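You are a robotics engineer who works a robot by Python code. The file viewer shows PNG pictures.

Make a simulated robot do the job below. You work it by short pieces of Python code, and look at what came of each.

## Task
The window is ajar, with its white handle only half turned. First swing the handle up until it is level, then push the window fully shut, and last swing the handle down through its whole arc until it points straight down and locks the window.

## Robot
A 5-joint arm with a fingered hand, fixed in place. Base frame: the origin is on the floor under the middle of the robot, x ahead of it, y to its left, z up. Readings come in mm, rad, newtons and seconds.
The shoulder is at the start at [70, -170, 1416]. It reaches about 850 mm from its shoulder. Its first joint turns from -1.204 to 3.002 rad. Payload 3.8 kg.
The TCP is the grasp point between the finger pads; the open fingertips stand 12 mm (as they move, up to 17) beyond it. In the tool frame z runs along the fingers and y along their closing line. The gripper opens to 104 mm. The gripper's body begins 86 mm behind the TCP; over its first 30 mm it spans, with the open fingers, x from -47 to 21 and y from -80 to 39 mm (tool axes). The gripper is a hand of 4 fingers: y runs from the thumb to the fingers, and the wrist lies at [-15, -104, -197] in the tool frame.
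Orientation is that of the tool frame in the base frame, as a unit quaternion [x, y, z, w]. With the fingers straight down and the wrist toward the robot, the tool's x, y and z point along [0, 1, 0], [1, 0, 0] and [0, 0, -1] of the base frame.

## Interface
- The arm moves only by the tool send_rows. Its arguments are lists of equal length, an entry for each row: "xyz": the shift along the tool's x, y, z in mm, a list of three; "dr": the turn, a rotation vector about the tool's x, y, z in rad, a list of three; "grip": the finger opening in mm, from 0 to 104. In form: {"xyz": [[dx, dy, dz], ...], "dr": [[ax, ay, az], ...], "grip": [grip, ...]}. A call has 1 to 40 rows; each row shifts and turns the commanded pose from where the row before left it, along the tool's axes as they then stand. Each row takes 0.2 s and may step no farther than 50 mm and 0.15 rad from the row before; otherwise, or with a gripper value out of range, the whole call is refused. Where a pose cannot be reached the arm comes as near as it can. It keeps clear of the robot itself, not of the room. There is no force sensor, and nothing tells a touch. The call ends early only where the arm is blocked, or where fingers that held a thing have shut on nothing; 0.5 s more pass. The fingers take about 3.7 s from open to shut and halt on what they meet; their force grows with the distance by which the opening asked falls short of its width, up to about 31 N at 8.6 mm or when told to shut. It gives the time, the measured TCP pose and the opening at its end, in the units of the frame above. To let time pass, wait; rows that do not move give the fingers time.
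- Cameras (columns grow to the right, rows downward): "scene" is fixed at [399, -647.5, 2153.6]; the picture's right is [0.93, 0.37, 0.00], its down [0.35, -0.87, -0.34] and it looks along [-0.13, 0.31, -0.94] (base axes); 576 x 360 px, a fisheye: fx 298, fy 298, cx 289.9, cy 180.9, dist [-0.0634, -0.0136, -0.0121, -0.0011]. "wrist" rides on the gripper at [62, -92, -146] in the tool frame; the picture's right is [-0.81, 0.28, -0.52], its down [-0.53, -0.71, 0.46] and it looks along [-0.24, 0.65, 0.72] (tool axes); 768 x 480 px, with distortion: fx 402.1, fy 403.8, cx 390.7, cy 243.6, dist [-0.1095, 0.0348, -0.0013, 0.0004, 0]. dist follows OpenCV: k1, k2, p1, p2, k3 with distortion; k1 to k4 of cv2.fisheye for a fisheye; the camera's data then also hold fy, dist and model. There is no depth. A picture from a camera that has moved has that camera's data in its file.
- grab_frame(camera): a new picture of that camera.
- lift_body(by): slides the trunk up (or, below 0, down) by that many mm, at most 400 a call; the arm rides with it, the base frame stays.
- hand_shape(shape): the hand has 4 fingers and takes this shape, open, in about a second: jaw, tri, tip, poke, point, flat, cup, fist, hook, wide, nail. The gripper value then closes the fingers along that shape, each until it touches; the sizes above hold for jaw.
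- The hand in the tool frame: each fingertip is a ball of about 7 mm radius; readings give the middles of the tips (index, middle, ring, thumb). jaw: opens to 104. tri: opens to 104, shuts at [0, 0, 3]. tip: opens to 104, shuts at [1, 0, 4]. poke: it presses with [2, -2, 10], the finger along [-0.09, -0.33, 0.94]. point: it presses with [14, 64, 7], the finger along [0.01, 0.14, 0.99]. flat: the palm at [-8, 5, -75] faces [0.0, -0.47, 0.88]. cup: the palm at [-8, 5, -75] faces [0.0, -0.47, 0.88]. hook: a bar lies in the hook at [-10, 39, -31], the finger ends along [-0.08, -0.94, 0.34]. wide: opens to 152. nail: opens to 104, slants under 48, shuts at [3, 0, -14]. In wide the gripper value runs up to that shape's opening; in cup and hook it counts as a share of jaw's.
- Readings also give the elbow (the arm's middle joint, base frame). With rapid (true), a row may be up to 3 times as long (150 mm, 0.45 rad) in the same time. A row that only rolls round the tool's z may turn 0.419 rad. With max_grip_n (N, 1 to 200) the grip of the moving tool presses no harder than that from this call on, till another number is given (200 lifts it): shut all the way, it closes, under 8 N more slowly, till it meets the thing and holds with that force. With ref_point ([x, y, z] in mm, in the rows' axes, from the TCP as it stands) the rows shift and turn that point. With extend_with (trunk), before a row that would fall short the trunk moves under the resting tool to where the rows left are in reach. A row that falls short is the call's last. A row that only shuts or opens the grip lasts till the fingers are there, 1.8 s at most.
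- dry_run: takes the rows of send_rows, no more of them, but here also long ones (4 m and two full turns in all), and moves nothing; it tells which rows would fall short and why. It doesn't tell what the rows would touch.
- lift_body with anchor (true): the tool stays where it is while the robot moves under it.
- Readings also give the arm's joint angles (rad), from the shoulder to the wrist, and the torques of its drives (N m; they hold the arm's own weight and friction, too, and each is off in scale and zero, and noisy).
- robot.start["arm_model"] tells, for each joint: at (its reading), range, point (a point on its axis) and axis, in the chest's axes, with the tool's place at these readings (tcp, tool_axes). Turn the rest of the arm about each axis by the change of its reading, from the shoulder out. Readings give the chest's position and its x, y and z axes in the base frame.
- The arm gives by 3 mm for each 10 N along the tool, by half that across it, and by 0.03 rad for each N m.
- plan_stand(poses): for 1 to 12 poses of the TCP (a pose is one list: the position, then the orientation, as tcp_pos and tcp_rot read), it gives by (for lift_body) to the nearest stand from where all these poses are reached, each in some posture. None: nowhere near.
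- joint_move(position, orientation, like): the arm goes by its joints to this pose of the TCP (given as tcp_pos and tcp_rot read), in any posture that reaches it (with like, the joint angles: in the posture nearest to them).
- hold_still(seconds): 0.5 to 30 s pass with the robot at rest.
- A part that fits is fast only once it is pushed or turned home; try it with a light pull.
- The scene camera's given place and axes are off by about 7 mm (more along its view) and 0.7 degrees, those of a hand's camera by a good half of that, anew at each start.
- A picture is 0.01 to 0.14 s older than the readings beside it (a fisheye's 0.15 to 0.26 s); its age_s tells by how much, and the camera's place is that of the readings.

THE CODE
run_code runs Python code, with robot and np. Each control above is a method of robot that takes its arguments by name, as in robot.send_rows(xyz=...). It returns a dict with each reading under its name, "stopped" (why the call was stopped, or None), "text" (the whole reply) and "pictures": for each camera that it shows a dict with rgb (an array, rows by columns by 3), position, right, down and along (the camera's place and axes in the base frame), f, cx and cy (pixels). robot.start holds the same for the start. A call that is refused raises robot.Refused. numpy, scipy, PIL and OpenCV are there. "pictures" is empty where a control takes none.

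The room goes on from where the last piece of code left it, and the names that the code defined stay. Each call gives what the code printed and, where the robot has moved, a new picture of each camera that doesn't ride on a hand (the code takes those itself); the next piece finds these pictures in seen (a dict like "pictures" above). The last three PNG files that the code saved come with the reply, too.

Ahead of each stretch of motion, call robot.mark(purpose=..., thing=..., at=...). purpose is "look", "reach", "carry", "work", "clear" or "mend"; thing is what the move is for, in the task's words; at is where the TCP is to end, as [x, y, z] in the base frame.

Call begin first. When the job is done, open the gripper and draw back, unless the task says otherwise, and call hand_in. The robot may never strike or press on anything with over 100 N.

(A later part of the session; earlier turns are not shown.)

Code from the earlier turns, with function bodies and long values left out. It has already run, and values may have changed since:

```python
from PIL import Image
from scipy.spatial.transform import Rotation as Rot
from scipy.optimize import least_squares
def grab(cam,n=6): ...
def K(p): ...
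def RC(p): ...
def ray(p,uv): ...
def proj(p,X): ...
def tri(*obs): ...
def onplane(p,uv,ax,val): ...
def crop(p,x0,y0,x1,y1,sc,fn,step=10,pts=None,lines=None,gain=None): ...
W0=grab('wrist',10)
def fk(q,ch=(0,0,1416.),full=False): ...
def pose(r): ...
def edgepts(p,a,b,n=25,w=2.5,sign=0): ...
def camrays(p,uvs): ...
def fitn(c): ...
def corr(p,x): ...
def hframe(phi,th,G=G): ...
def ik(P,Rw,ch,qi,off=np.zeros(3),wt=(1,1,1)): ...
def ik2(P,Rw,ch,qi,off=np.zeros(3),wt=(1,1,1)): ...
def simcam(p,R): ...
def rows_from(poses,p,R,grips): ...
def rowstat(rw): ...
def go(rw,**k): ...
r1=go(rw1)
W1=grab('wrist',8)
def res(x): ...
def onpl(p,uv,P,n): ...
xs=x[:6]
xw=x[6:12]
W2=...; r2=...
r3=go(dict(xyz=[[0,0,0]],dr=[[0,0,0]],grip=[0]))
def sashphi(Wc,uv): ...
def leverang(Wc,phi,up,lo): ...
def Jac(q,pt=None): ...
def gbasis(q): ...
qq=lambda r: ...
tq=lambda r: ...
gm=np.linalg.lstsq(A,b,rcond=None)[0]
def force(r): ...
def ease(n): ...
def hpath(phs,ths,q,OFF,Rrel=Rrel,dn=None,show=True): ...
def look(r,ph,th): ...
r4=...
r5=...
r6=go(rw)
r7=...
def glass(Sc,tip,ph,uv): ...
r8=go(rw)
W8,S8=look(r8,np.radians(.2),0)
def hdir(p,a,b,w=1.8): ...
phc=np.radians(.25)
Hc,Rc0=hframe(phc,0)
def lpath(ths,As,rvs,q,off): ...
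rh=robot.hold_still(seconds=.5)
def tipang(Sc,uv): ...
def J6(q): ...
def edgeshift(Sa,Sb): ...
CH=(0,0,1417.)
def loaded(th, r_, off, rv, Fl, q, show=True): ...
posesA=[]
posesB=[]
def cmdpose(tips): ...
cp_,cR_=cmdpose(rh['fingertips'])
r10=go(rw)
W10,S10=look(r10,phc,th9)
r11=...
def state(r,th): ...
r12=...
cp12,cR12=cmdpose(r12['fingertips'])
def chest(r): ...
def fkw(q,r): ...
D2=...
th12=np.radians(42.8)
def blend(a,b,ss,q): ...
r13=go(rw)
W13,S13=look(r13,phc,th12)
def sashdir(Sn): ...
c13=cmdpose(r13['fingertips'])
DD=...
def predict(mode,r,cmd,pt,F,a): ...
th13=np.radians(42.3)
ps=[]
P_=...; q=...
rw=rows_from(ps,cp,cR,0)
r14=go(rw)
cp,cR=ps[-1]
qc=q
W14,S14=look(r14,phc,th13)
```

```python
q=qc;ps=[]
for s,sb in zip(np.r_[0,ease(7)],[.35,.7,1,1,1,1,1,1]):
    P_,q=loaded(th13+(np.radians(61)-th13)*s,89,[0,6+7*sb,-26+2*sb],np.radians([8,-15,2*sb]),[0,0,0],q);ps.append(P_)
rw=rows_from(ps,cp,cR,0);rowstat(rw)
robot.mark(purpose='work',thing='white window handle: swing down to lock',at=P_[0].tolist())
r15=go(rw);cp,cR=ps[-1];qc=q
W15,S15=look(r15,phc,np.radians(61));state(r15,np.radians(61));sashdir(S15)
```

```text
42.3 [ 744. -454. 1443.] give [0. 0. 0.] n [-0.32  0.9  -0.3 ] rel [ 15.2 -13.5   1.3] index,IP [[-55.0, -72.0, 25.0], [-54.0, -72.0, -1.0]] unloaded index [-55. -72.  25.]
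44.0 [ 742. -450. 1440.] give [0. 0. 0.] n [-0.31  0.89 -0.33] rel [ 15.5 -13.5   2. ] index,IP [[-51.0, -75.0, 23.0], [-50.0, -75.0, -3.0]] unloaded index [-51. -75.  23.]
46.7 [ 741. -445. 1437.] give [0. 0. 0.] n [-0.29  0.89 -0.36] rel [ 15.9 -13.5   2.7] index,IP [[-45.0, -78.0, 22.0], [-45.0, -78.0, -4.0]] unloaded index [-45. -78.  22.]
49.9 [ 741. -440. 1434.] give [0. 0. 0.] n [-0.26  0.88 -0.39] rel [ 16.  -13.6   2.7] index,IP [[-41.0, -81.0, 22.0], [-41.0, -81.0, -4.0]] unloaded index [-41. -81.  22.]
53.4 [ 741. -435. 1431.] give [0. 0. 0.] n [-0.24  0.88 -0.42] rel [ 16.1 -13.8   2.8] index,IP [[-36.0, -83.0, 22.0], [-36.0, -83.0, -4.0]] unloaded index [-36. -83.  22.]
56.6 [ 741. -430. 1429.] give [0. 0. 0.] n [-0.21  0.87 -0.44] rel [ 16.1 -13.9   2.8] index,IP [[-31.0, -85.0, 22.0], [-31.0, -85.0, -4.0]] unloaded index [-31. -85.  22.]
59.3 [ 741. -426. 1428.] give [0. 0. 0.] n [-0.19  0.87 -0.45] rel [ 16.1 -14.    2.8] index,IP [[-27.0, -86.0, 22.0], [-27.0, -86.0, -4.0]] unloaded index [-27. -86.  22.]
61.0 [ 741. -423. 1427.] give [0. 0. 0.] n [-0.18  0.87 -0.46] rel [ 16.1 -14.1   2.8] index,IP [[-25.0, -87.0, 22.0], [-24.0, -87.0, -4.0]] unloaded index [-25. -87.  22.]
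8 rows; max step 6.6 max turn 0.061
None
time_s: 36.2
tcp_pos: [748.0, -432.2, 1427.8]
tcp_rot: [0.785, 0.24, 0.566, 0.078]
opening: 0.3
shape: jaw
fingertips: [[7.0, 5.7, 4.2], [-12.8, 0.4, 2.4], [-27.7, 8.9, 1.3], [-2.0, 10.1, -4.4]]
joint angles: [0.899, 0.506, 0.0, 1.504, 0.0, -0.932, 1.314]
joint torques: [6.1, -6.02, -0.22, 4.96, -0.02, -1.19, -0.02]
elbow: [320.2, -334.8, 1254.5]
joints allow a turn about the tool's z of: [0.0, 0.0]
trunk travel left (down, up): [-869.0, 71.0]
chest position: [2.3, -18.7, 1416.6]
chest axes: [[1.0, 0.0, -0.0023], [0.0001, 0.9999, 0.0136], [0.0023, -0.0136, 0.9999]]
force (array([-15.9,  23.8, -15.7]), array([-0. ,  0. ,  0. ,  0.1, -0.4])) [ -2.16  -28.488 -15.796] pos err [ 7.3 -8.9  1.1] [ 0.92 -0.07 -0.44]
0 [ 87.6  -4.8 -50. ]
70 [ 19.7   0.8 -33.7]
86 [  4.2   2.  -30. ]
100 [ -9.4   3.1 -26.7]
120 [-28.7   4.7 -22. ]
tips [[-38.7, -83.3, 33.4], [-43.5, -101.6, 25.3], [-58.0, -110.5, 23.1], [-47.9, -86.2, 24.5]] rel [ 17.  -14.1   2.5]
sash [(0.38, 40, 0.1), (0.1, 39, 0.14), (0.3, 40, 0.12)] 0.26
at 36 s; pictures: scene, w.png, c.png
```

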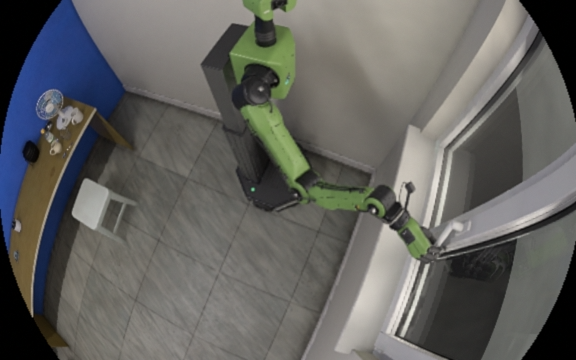

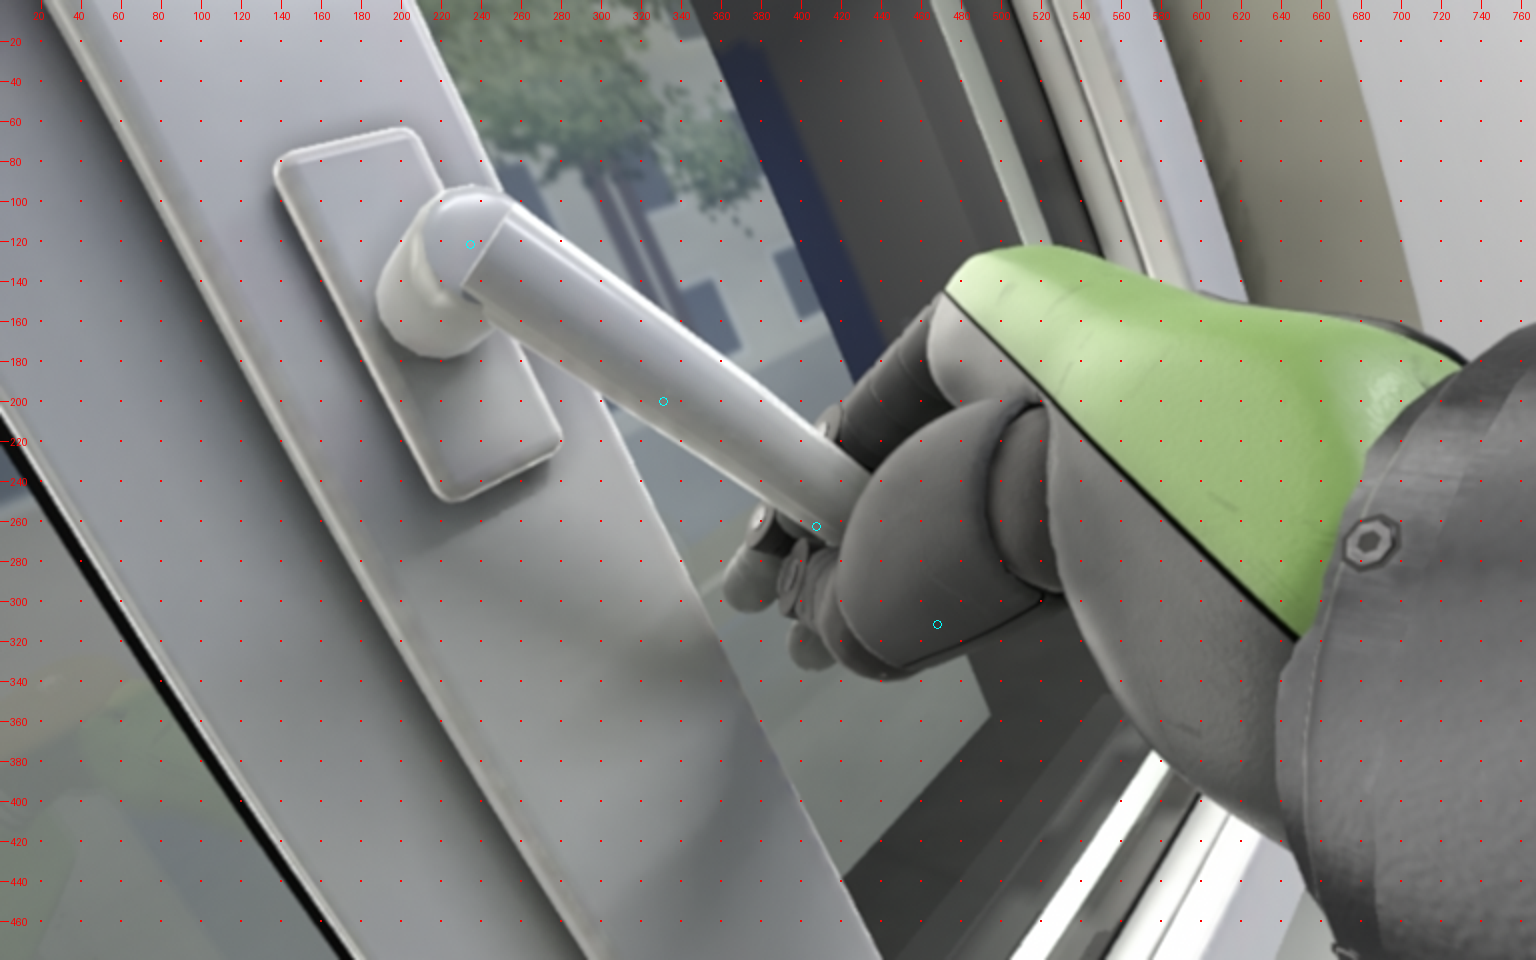

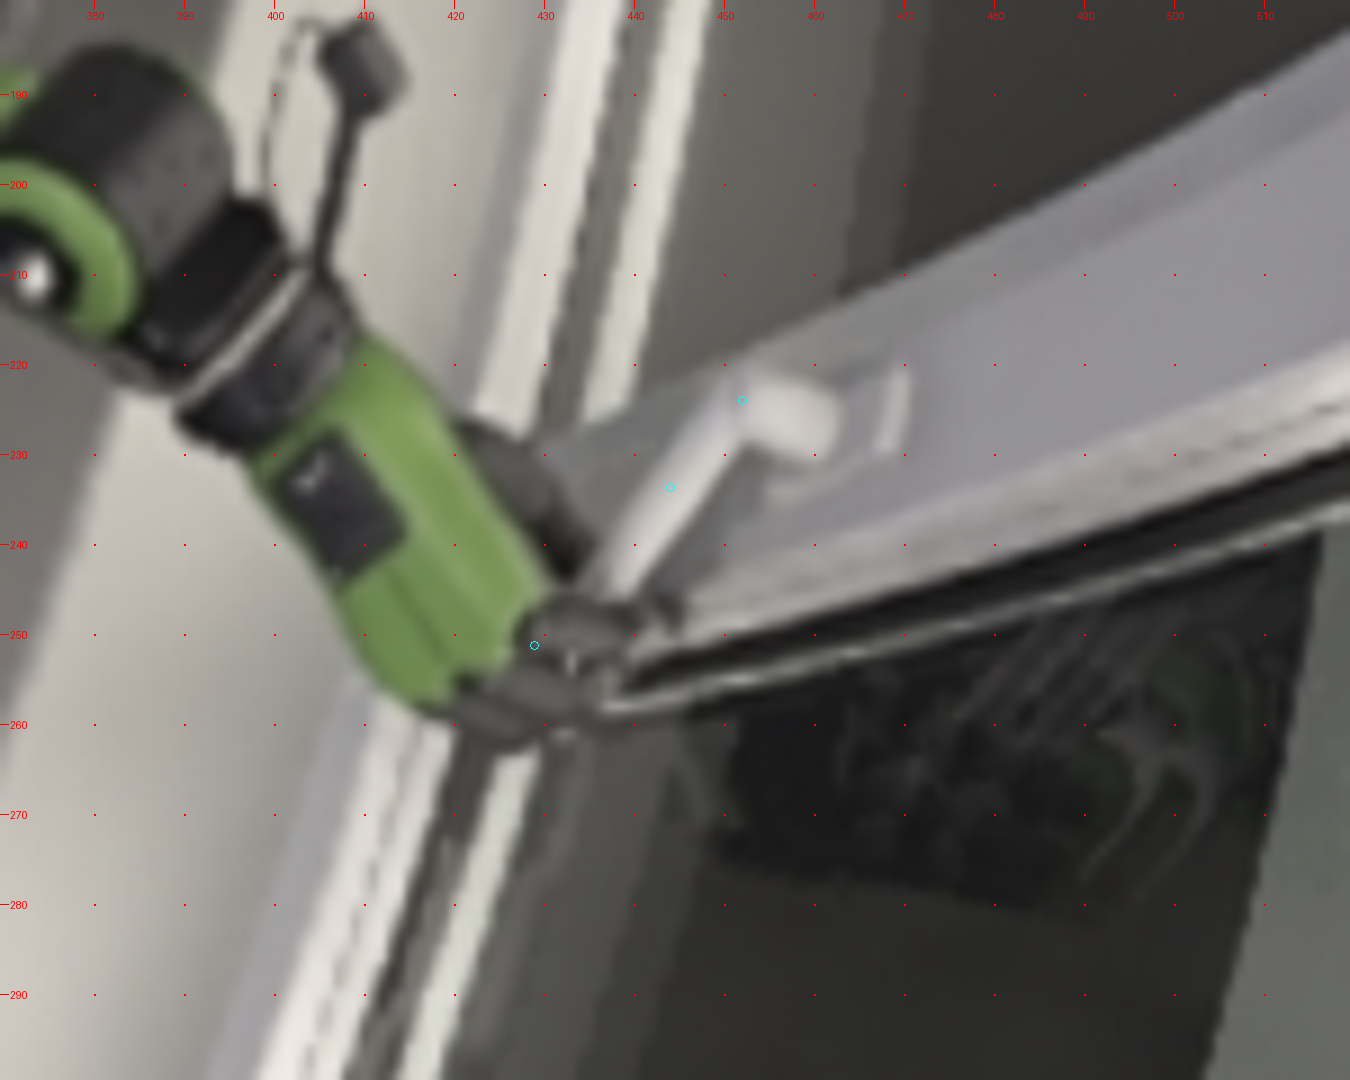

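```python
Wc=corr(W15,xw);la=leverang(Wc,phc+.003,((257,101),(340,160.5),(405,211.5)),((260,171),(320,209.5),(380,249)));print(la)
q=qc;ps=[]
for s in ease(6):
    P_,q=loaded(np.radians(61+14*s),89+2*s,[0,13+1*s,-24],np.radians([8,-15,2-2*s]),[0,0,0],q);ps.append(P_)
rw=rows_from(ps,cp,cR,0);rowstat(rw)
robot.mark(purpose='work',thing='white window handle: swing down to lock',at=P_[0].tolist())
r16=go(rw);cp,cR=ps[-1];qc=q
W16,S16=look(r16,phc,np.radians(68));state(r16,np.radians(68));sashdir(S16)
```

```text
(np.float64(55.69), [[55.9, 10.1], [55.5, -9.7]])
62.6 [ 741. -421. 1426.] give [0. 0. 0.] n [-0.17  0.87 -0.46] rel [ 16.  -14.2   2.6] index,IP [[-22.0, -88.0, 22.0], [-22.0, -88.0, -4.0]] unloaded index [-22. -88.  22.]
65.0 [ 741. -417. 1424.] give [0. 0. 0.] n [-0.14  0.87 -0.47] rel [ 16.  -14.3   2.3] index,IP [[-19.0, -89.0, 22.0], [-18.0, -89.0, -4.0]] unloaded index [-19. -89.  22.]
68.0 [ 741. -412. 1422.] give [0. 0. 0.] n [-0.12  0.87 -0.47] rel [ 15.9 -14.4   1.9] index,IP [[-14.0, -91.0, 22.0], [-14.0, -91.0, -4.0]] unloaded index [-14. -91.  22.]
71.0 [ 740. -407. 1421.] give [0. 0. 0.] n [-0.09  0.88 -0.48] rel [ 15.7 -14.6   1.5] index,IP [[-9.0, -92.0, 22.0], [-9.0, -92.0, -4.0]] unloaded index [ -9. -92.  22.]
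73.4 [ 740. -403. 1420.] give [0. 0. 0.] n [-0.07  0.88 -0.48] rel [ 15.6 -14.7   1.1] index,IP [[-5.0, -93.0, 22.0], [-5.0, -93.0, -4.0]] unloaded index [ -5. -93.  22.]
75.0 [ 740. -400. 1420.] give [0. 0. 0.] n [-0.05  0.88 -0.48] rel [ 15.5 -14.7   0.9] index,IP [[-3.0, -93.0, 22.0], [-2.0, -93.0, -4.0]] unloaded index [ -3. -93.  22.]
6 rows; max step 5.1 max turn 0.044
None
time_s: 37.9
tcp_pos: [748.1, -422.6, 1425.2]
tcp_rot: [0.789, 0.185, 0.586, 0.003]
opening: 0.3
shape: jaw
fingertips: [[6.2, 8.7, 4.7], [-13.2, 2.1, 3.3], [-28.1, 11.5, -0.1], [-1.4, 11.8, -4.9]]
joint angles: [0.909, 0.466, 0.0, 1.559, 0.0, -1.058, 1.454]
joint torques: [2.11, -7.61, -0.45, 4.59, -0.03, -3.01, -0.02]
elbow: [328.5, -323.2, 1254.5]
joints allow a turn about the tool's z of: [0.524, 0.0]
trunk travel left (down, up): [-869.0, 71.0]
chest position: [5.0, -34.2, 1418.0]
chest axes: [[1.0, 0.0002, -0.0044], [-0.0001, 0.9997, 0.0245], [0.0044, -0.0245, 0.9997]]
force (array([-27.5,  28.1, -22.6]), array([-0. ,  0. , -0. ,  0.1, -0.8])) [-10.383 -34.631 -27.377] pos err [  7.7 -22.2   5.6] [ 0.92 -0.01 -1.55]
0 [ 87.3 -13.  -47.6]
70 [ 19.6  -2.9 -32.7]
86 [  4.1  -0.6 -29.3]
100 [ -9.4   1.4 -26.3]
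120 [-28.7   4.3 -22.1]
tips [[-33.2, -86.4, 34.6], [-33.1, -105.4, 26.7], [-47.0, -116.0, 22.6], [-40.4, -89.7, 24.8]] rel [ 17.5 -13.5   6.4]
sash [(0.41, 40, 0.1), (0.18, 40, 0.13), (0.38, 39, 0.11)] 0.32
at 38 s; pictures: scene, w.png, c.png
```

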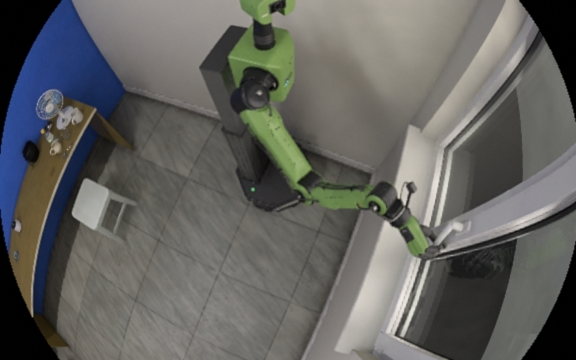

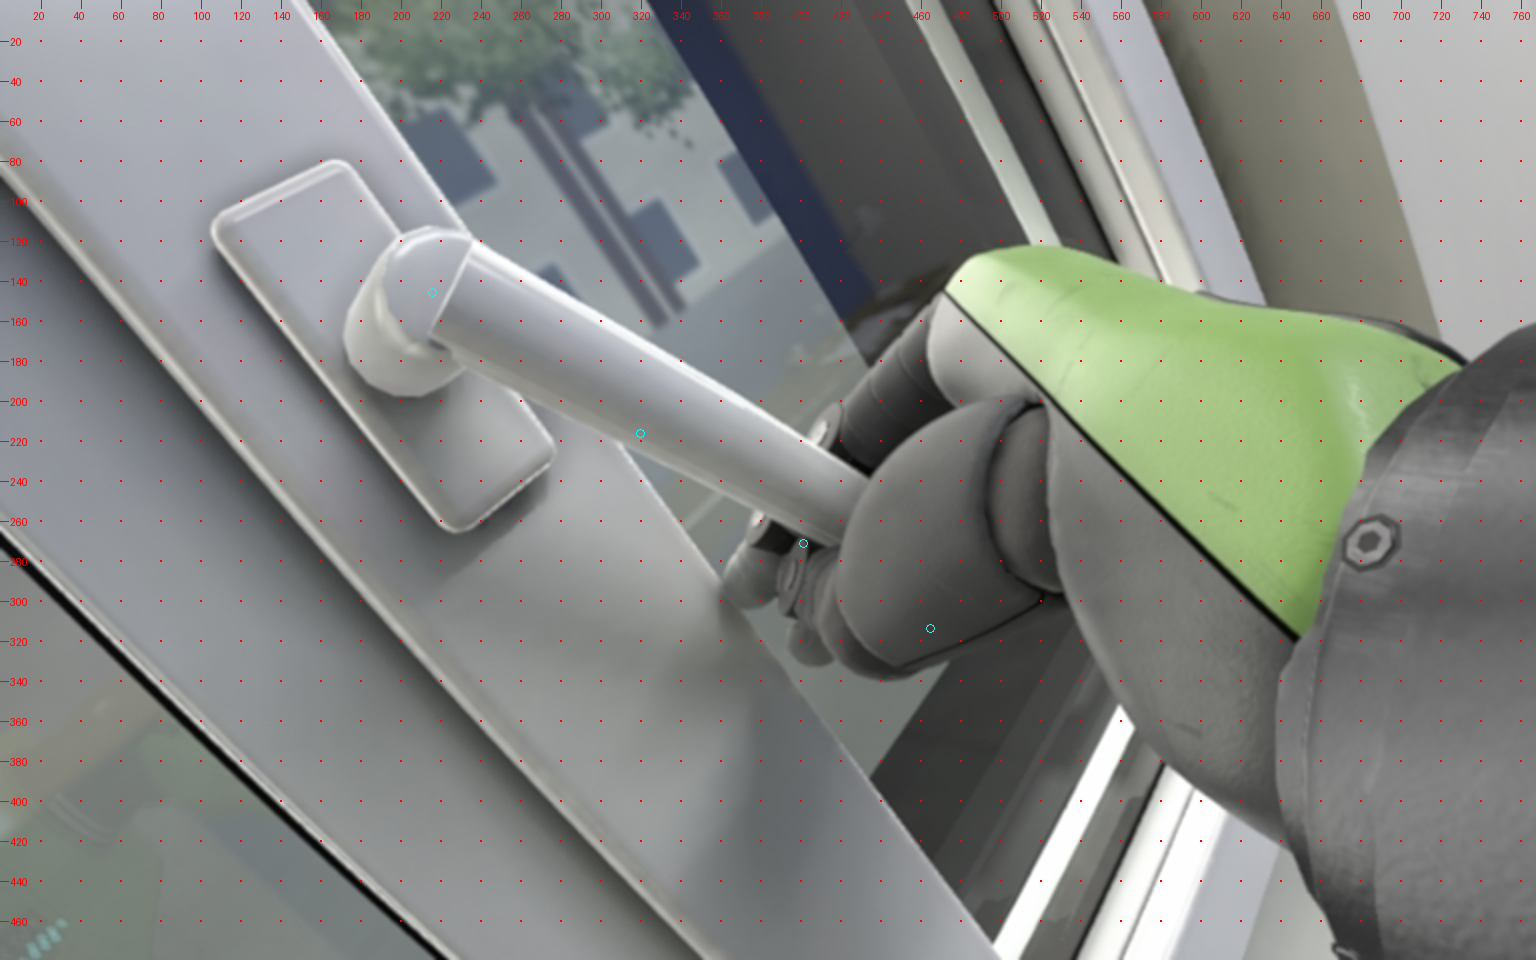

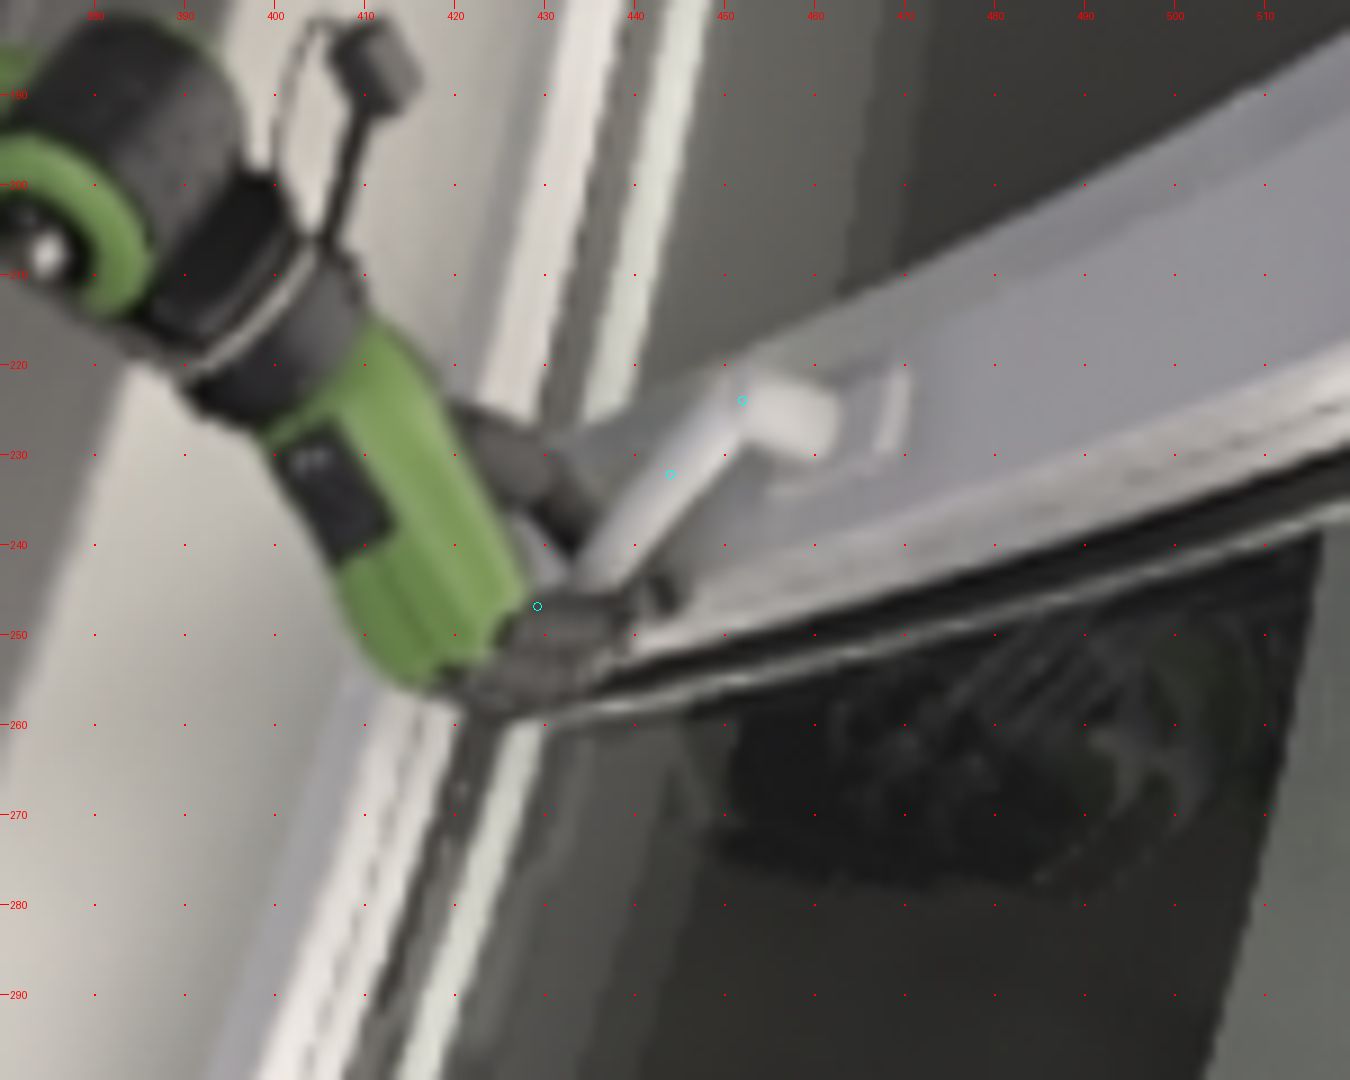

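```python
Wc=corr(W16,xw);la=leverang(Wc,phc+.003,((238,119),(340,178),(400,216)),((235,186),(310,221),(378,253.5)));print(la)
def force(r,pt=(0,0,-18)):
    q=qq(r);dt=tq(r)-gbasis(q)@gm;A=Jac(q,np.array(pt,float));F=np.linalg.lstsq(A,dt,rcond=None)[0];return F.round(1),(A@F-dt).round(1)
free=[robot.start,r1,r2,r10];A=np.vstack([gbasis(qq(r)) for r in free]);b=np.concatenate([tq(r) for r in free]);gm=np.linalg.lstsq(A,b,rcond=None)[0];print(gm,(A@gm-b).reshape(4,5))
for r,pt,th in[(r11,(10,10,-69),26),(r12,(5,10,-40),42),(r14,(-10,10,-29),42),(r15,(-12,10,-27),56),(r16,(-15,12,-26),61)]:
    F,e=force(r,pt);p,R=pose(r);P=(p+R@pt)/1000;print(F,e,'lever frame',(F@hframe(phc,np.radians(th))[1]).round(),'M',round(P[2]*F[1]-(P[1]+.11)*F[2],1),'tilt',r['chest axes'][1][2])
def intool(Wn,r,uv,x=14):
    p,R=pose(r);return (R.T@(onpl(corr(Wn,xw),uv,p+x*R[:,0],R[:,0])-p))[1:].round()
for Wn,r,a,b in[(W0,robot.start,(426,183),(405,200)),(W1,r1,(425,179),(399,212)),(W2,r2,(422,185),(396,221)),(W8,r8,(408,222),(377,267))]:
    print(r['opening'],'PIP',intool(Wn,r,a),'DIP',intool(Wn,r,b),'tip',r['fingertips'][0][1:])
crop(Wc,330,190,470,350,7,'w.png',10)
a=np.hstack([S10['rgb'][120:230,225:325],S16['rgb'][120:230,225:325]]);Image.fromarray(np.clip(a*2.,0,255).astype(np.uint8)).resize((1600,880),Image.BICUBIC).save('c.png')
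```

```text
(np.float64(60.65), [[61.6, 11.0], [59.7, -9.4]])
[2.898 0.718 1.028] [[-0.099 -0.591  0.159 -0.015 -0.06 ]
 [-0.466  0.188 -0.107  0.034  0.021]
 [ 0.484 -0.801 -0.169  0.099 -0.083]
 [ 0.612 -0.779 -0.395  0.149 -0.088]]
[  4.4  24.8 -27.3] [ 0.   0.  -0.   0.  -0.2] lever frame [ 10. -35.   5.] M 27.3 tilt 0.0113
[-12.5  18.9  -6. ] [ 0.1 -0.   0.  -0.3  0.1] lever frame [ 10. -17. -12.] M 25.5 tilt 0.033
[-10.3   5.3  -4.4] [ 0.1 -0.   0.  -0.3  0. ] lever frame [  1.  -7. -10.] M 6.1 tilt 0.0016
[-16.3  24.2 -15.7] [ 0.  -0.  -0.  -0.1 -0.1] lever frame [  1. -29. -16.] M 29.3 tilt 0.0136
[-28.3  28.9 -22.2] [ 0.1 -0.  -0.  -0.3 -0.2] lever frame [ -5. -36. -28.] M 33.7 tilt 0.0245
103.6 PIP [ 52. -30.] DIP [ 57. -10.] tip [57.9, 3.6]
62.7 PIP [ 55. -30.] DIP [ 46. -11.] tip [39.7, 4.6]
48.6 PIP [ 47. -31.] DIP [ 35. -14.] tip [30.7, 3.5]
0.1 PIP [ 22. -30.] DIP [  7. -13.] tip [-1.3, 2.4]
at 38 s; pictures: w.png, c.png
```

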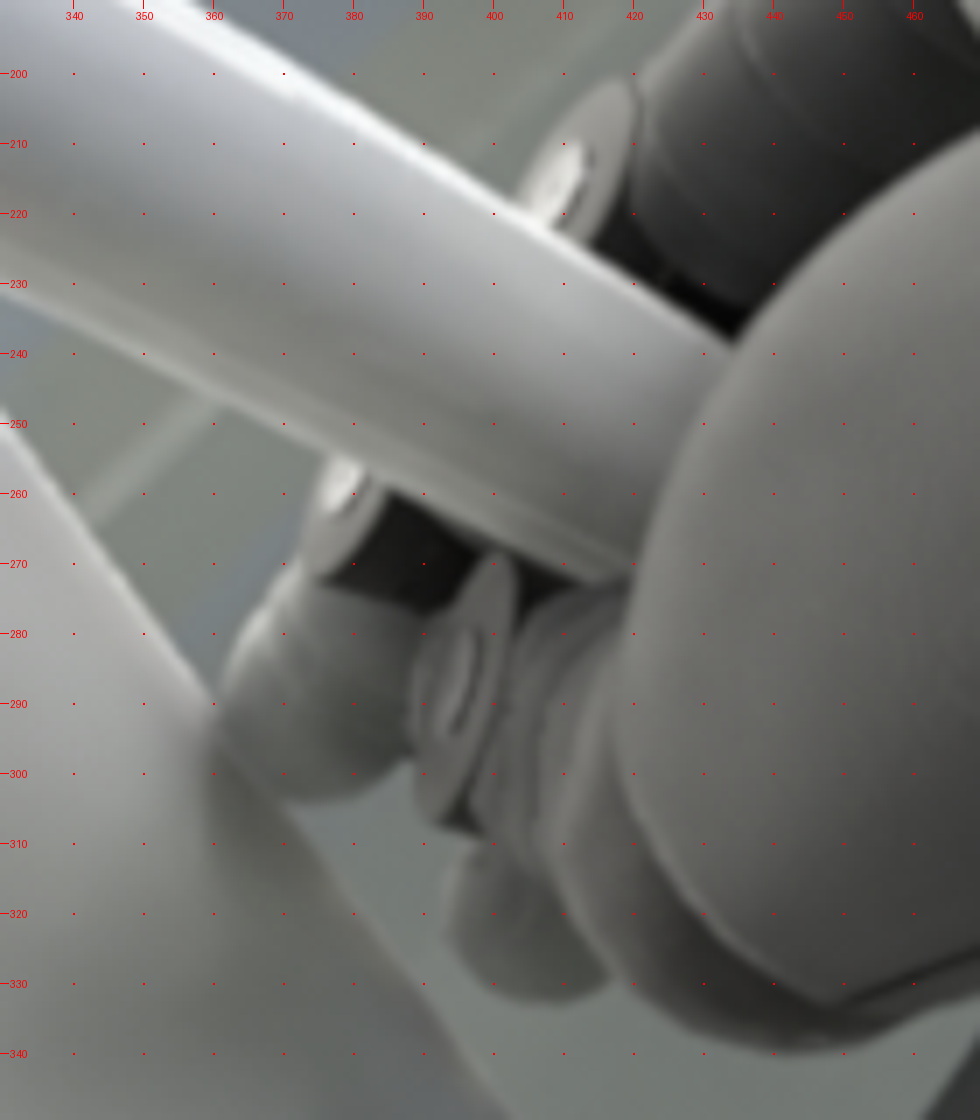

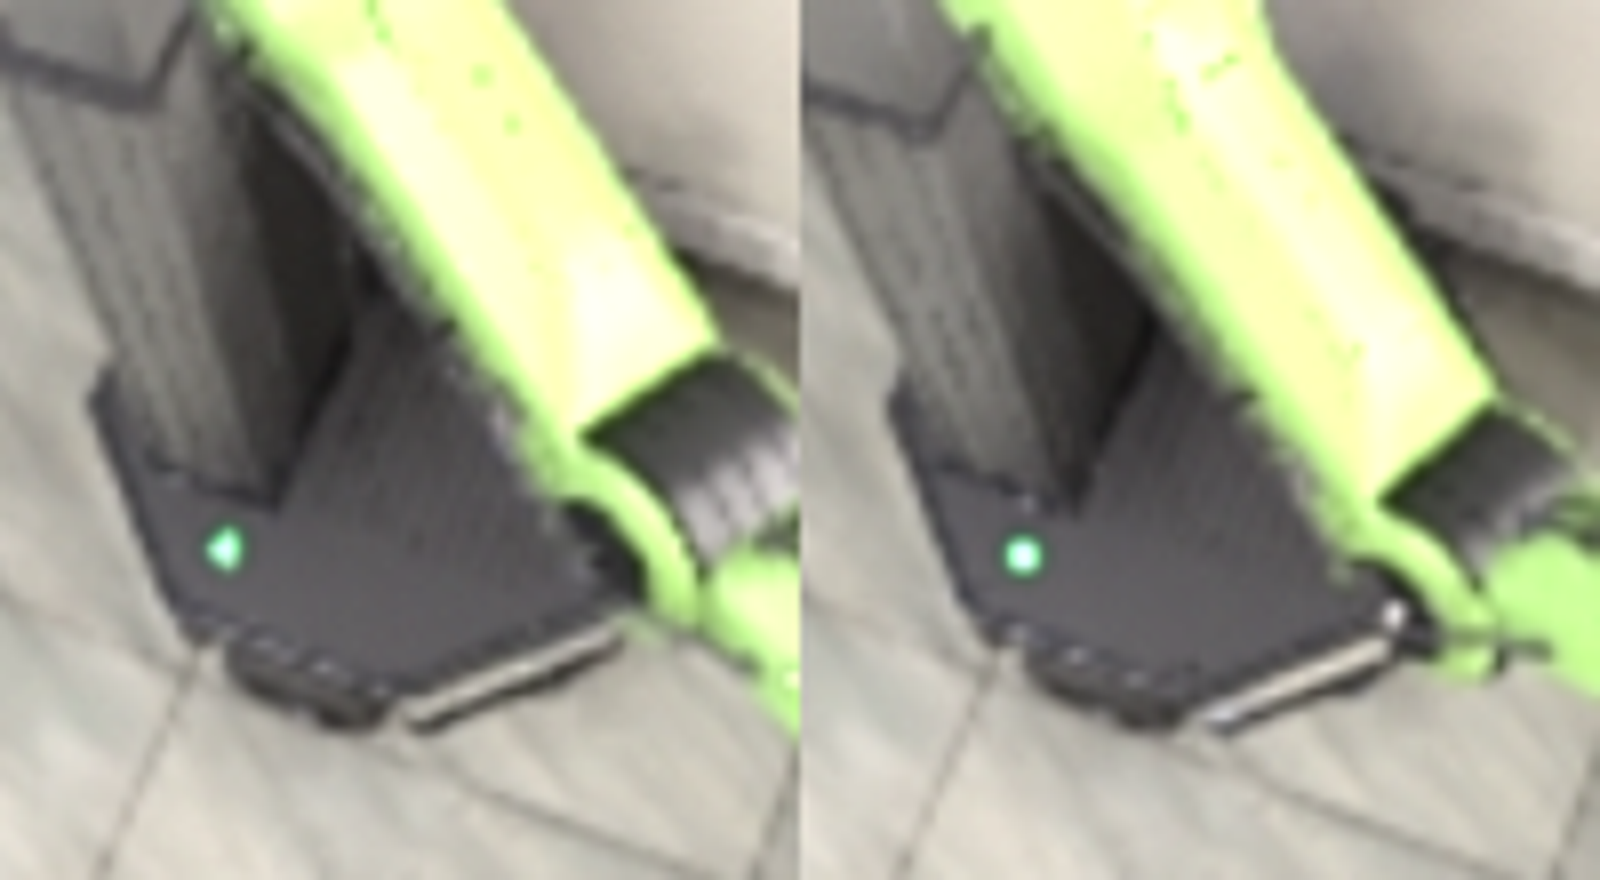

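```python
th16=np.radians(61)
P_,q=loaded(th16,89,[0,35,-21],np.radians([10,-12,1]),[0,0,0],qc);print(cp,P_[0])
_,Rr=hframe(phc,th16);print(((np.array(robot.start['fingertips'])@P_[1].T+P_[0]-Hc)@Rr).round())
ps=blend((cp,cR),P_,np.r_[ease(14),1,1],qc);rw=rows_from(ps,cp,cR,104);rowstat(rw)
robot.mark(purpose='mend',thing='white window handle: straighten the fingers behind it',at=P_[0].tolist())
r17=go(rw);cp,cR=ps[-1];qc=q
W17,S17=look(r17,phc,th16);state(r17,th16);sashdir(S17)
```

```text
61.0 [ 731. -404. 1419.] give [0. 0. 0.] n [-0.12  0.92 -0.38] rel [ 16.8 -11.5   1.6] index,IP [[-5.0, -95.0, 13.0], [-6.0, -95.0, -13.0]] unloaded index [ -5. -95.  13.]
[ 740.376 -400.413 1419.647] [ 731.444 -404.269 1418.956]
[[ -89.   15.   31.]
 [-106.   16.   28.]
 [-122.   17.   21.]
 [ -89.  -96.   -5.]]
16 rows; max step 0.9 max turn 0.021
None
time_s: 41.2
tcp_pos: [731.4, -404.8, 1418.7]
tcp_rot: [0.77, 0.249, 0.582, 0.081]
opening: 96.8
shape: jaw
fingertips: [[5.6, 58.8, 3.5], [-10.8, 58.9, 4.3], [-27.0, 59.7, -0.6], [0.4, -59.3, 2.0]]
joint angles: [0.805, 0.531, 0.0, 1.592, 0.0, -0.899, 1.386]
joint torques: [14.58, 6.32, -0.2, 3.97, 0.0, 0.9, 0.02]
elbow: [300.5, -342.2, 1234.5]
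joints allow a turn about the tool's z of: [0.0, 0.0]
trunk travel left (down, up): [-869.0, 71.0]
chest position: [-0.1, -0.5, 1416.3]
chest axes: [[1.0, 0.0, -0.0001], [0.0, 1.0, 0.0003], [0.0001, -0.0003, 1.0]]
force (array([-1.7, -0.6, -0.8]), array([ 0.1, -0. ,  0. , -0.2, -0. ])) [-0.987  0.13  -1.703] pos err [-0.  -0.5 -0.3] [ 0.04 -0.06  0.02]
0 [ 87.7  29.6 -38.1]
70 [ 19.1  33.6 -24.6]
86 [  3.4  34.5 -21.5]
100 [-10.3  35.3 -18.9]
120 [-29.9  36.4 -15. ]
tips [[-57.6, -71.0, 30.9], [-65.4, -85.3, 28.3], [-74.6, -97.3, 20.7], [41.7, -124.0, -5.3]] rel [ 16.9 -11.5   1.6]
sash [(0.36, 40, 0.1), (0.17, 40, 0.14), (0.39, 39, 0.11)] 0.31
at 43 s; pictures: scene, w.png, c.png
```

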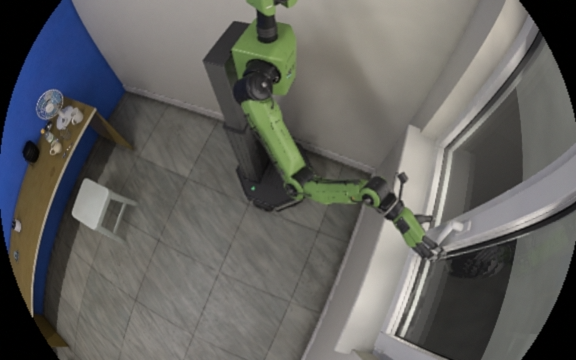

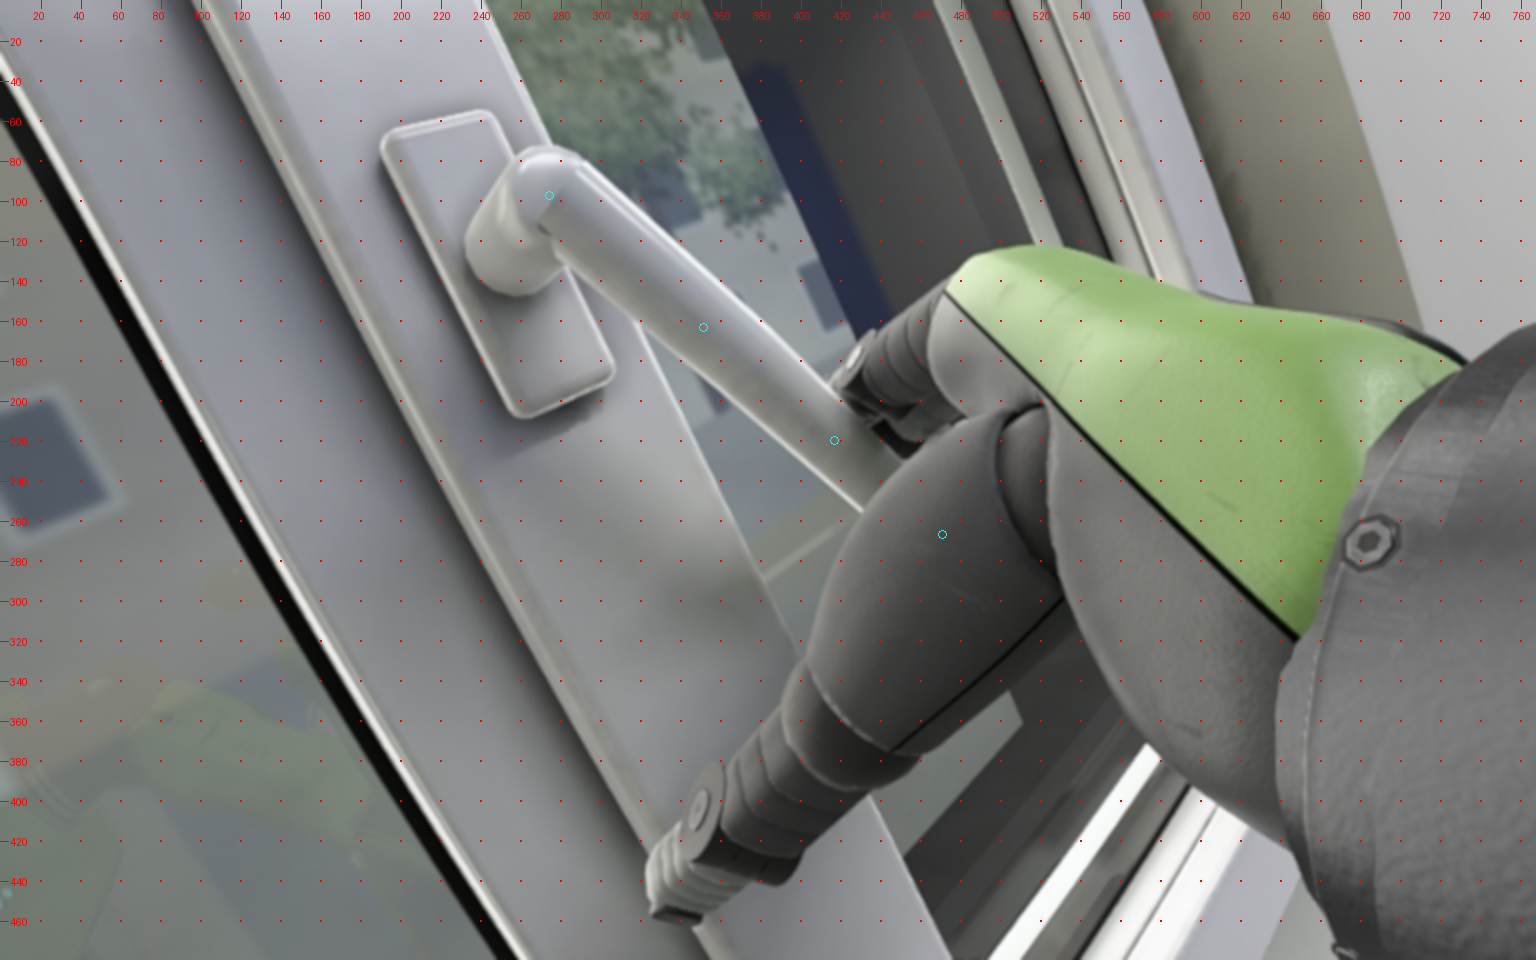

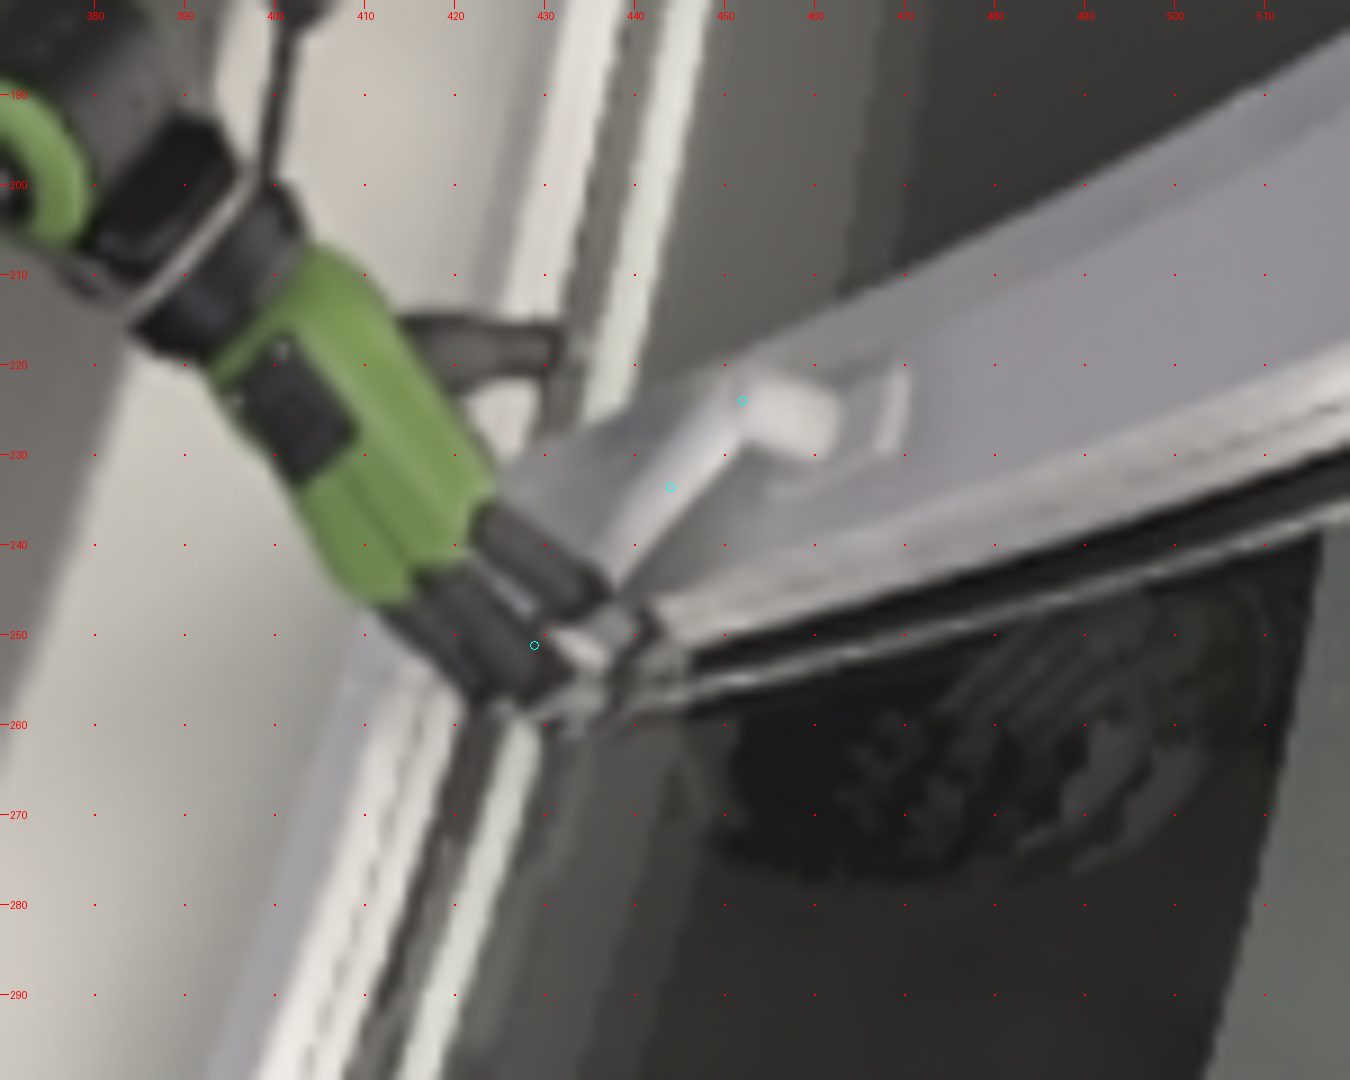

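```python
def sweep(th,yo,zo,lag,q,r_=89,rz=3):
    _,Rr=hframe(phc,np.radians(th));P=Hc-r_*Rr[:,0]+[0,lag,0]
    q,_=ik2(P,Rr@Rot.from_rotvec(np.radians([10,-12,rz])).as_matrix(),CH,q,np.array([0,yo,zo],float),(.7,1,1.5));pc,Rc=fk(q,CH)
    print(round(th,1),q,pc.round(),np.degrees(Rot.from_matrix(Rr.T@Rc).as_rotvec()).round(1),'index',((pc+Rc@[6,59,3.5]-Hc)@Rc0).round());return (pc,Rc),q
q=qc;ps=[]
for th,yo,zo,lag,rz in[(61,40,-20,0,2),(61.5,46,-19,2,3),(63,48,-18,7,3),(66,48,-17,11,3),(70,48,-17,13,3),(74,48,-17,14,3),(77,48,-17,14,3),(79,48,-17,14,3)]:
    P_,q=sweep(th,yo,zo,lag,q,rz=rz);ps.append(P_)
rw=rows_from(ps,cp,cR,104);rowstat(rw)
robot.mark(purpose='work',thing='white window handle: swing down to lock',at=P_[0].tolist())
r18=go(rw);cp,cR=ps[-1];qc=q
W18,S18=look(r18,phc,np.radians(79));state(r18,np.radians(79));sashdir(S18);print(force(r18,(-10,50,-20)))
```

```text
61 [ 0.794  0.527  1.609 -0.912  1.403] [ 729. -400. 1418.] [ 17.1 -11.4   2.6] index [-53. -72.  29.]
61.5 [ 0.788  0.517  1.636 -0.946  1.423] [ 726. -391. 1417.] [ 17.6 -11.4   3.7] index [-45. -75.  26.]
63 [ 0.787  0.502  1.659 -0.979  1.438] [ 724. -382. 1416.] [ 18.  -11.3   3.7] index [-36. -77.  25.]
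66 [ 0.793  0.484  1.678 -1.022  1.473] [ 723. -373. 1417.] [ 18.2 -11.4   3.7] index [-29. -79.  24.]
70 [ 0.804  0.463  1.689 -1.069  1.52 ] [ 723. -364. 1418.] [ 18.3 -11.6   3.8] index [-21. -81.  24.]
74 [ 0.817  0.444  1.698 -1.114  1.568] [ 723. -356. 1420.] [ 18.2 -11.7   3.8] index [-14. -84.  24.]
77 [ 0.828  0.431  1.703 -1.147  1.605] [ 723. -351. 1421.] [ 18.1 -11.8   3.8] index [-10. -85.  24.]
79 [ 0.835  0.422  1.705 -1.168  1.63 ] [ 723. -348. 1422.] [ 18.  -11.9   3.8] index [ -7. -86.  24.]
8 rows; max step 9.5 max turn 0.07
None
time_s: 44.8
tcp_pos: [722.0, -379.9, 1426.0]
tcp_rot: [0.774, 0.161, 0.609, -0.066]
opening: 98.7
shape: jaw
fingertips: [[6.4, 61.8, 1.0], [-10.8, 58.9, 4.3], [-28.6, 59.7, 0.0], [0.4, -59.3, 2.0]]
joint angles: [0.855, 0.4, 0.0, 1.74, 0.0, -1.199, 1.567]
joint torques: [8.02, -9.71, -0.23, 6.35, 0.04, -0.98, -0.16]
elbow: [325.3, -302.2, 1233.4]
joints allow a turn about the tool's z of: [0.175, -0.175]
trunk travel left (down, up): [-869.0, 71.0]
chest position: [3.4, -46.8, 1419.4]
chest axes: [[1.0, 0.0, -0.0026], [0.0001, 0.9994, 0.0336], [0.0026, -0.0336, 0.9994]]
force (array([-13.5,  30.5, -12.8]), array([-0.2,  0.1,  0. ,  0.5, -0.5])) [ -6.734 -32.44  -13.367] pos err [ -1.  -32.4   3.9] [ 1.42  0.05 -0.84]
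0 [ 85.9  22.5 -27.7]
70 [ 17.4  28.6 -14.4]
86 [  1.8  30.  -11.4]
100 [-11.9  31.2  -8.8]
120 [-31.5  33.   -5. ]
tips [[-41.9, -80.1, 22.7], [-41.1, -97.8, 21.3], [-46.1, -113.8, 13.9], [71.3, -97.5, -17.0]] rel [ 19.5 -11.7   3.1]
sash [(0.38, 40, 0.1), (0.17, 40, 0.14), (0.37, 39, 0.1)] 0.31
(array([-14.8,  30.7, -12.3]), array([-0. ,  0. ,  0. ,  0.1,  0.2]))
at 45 s; pictures: scene, w.png, c.png
```

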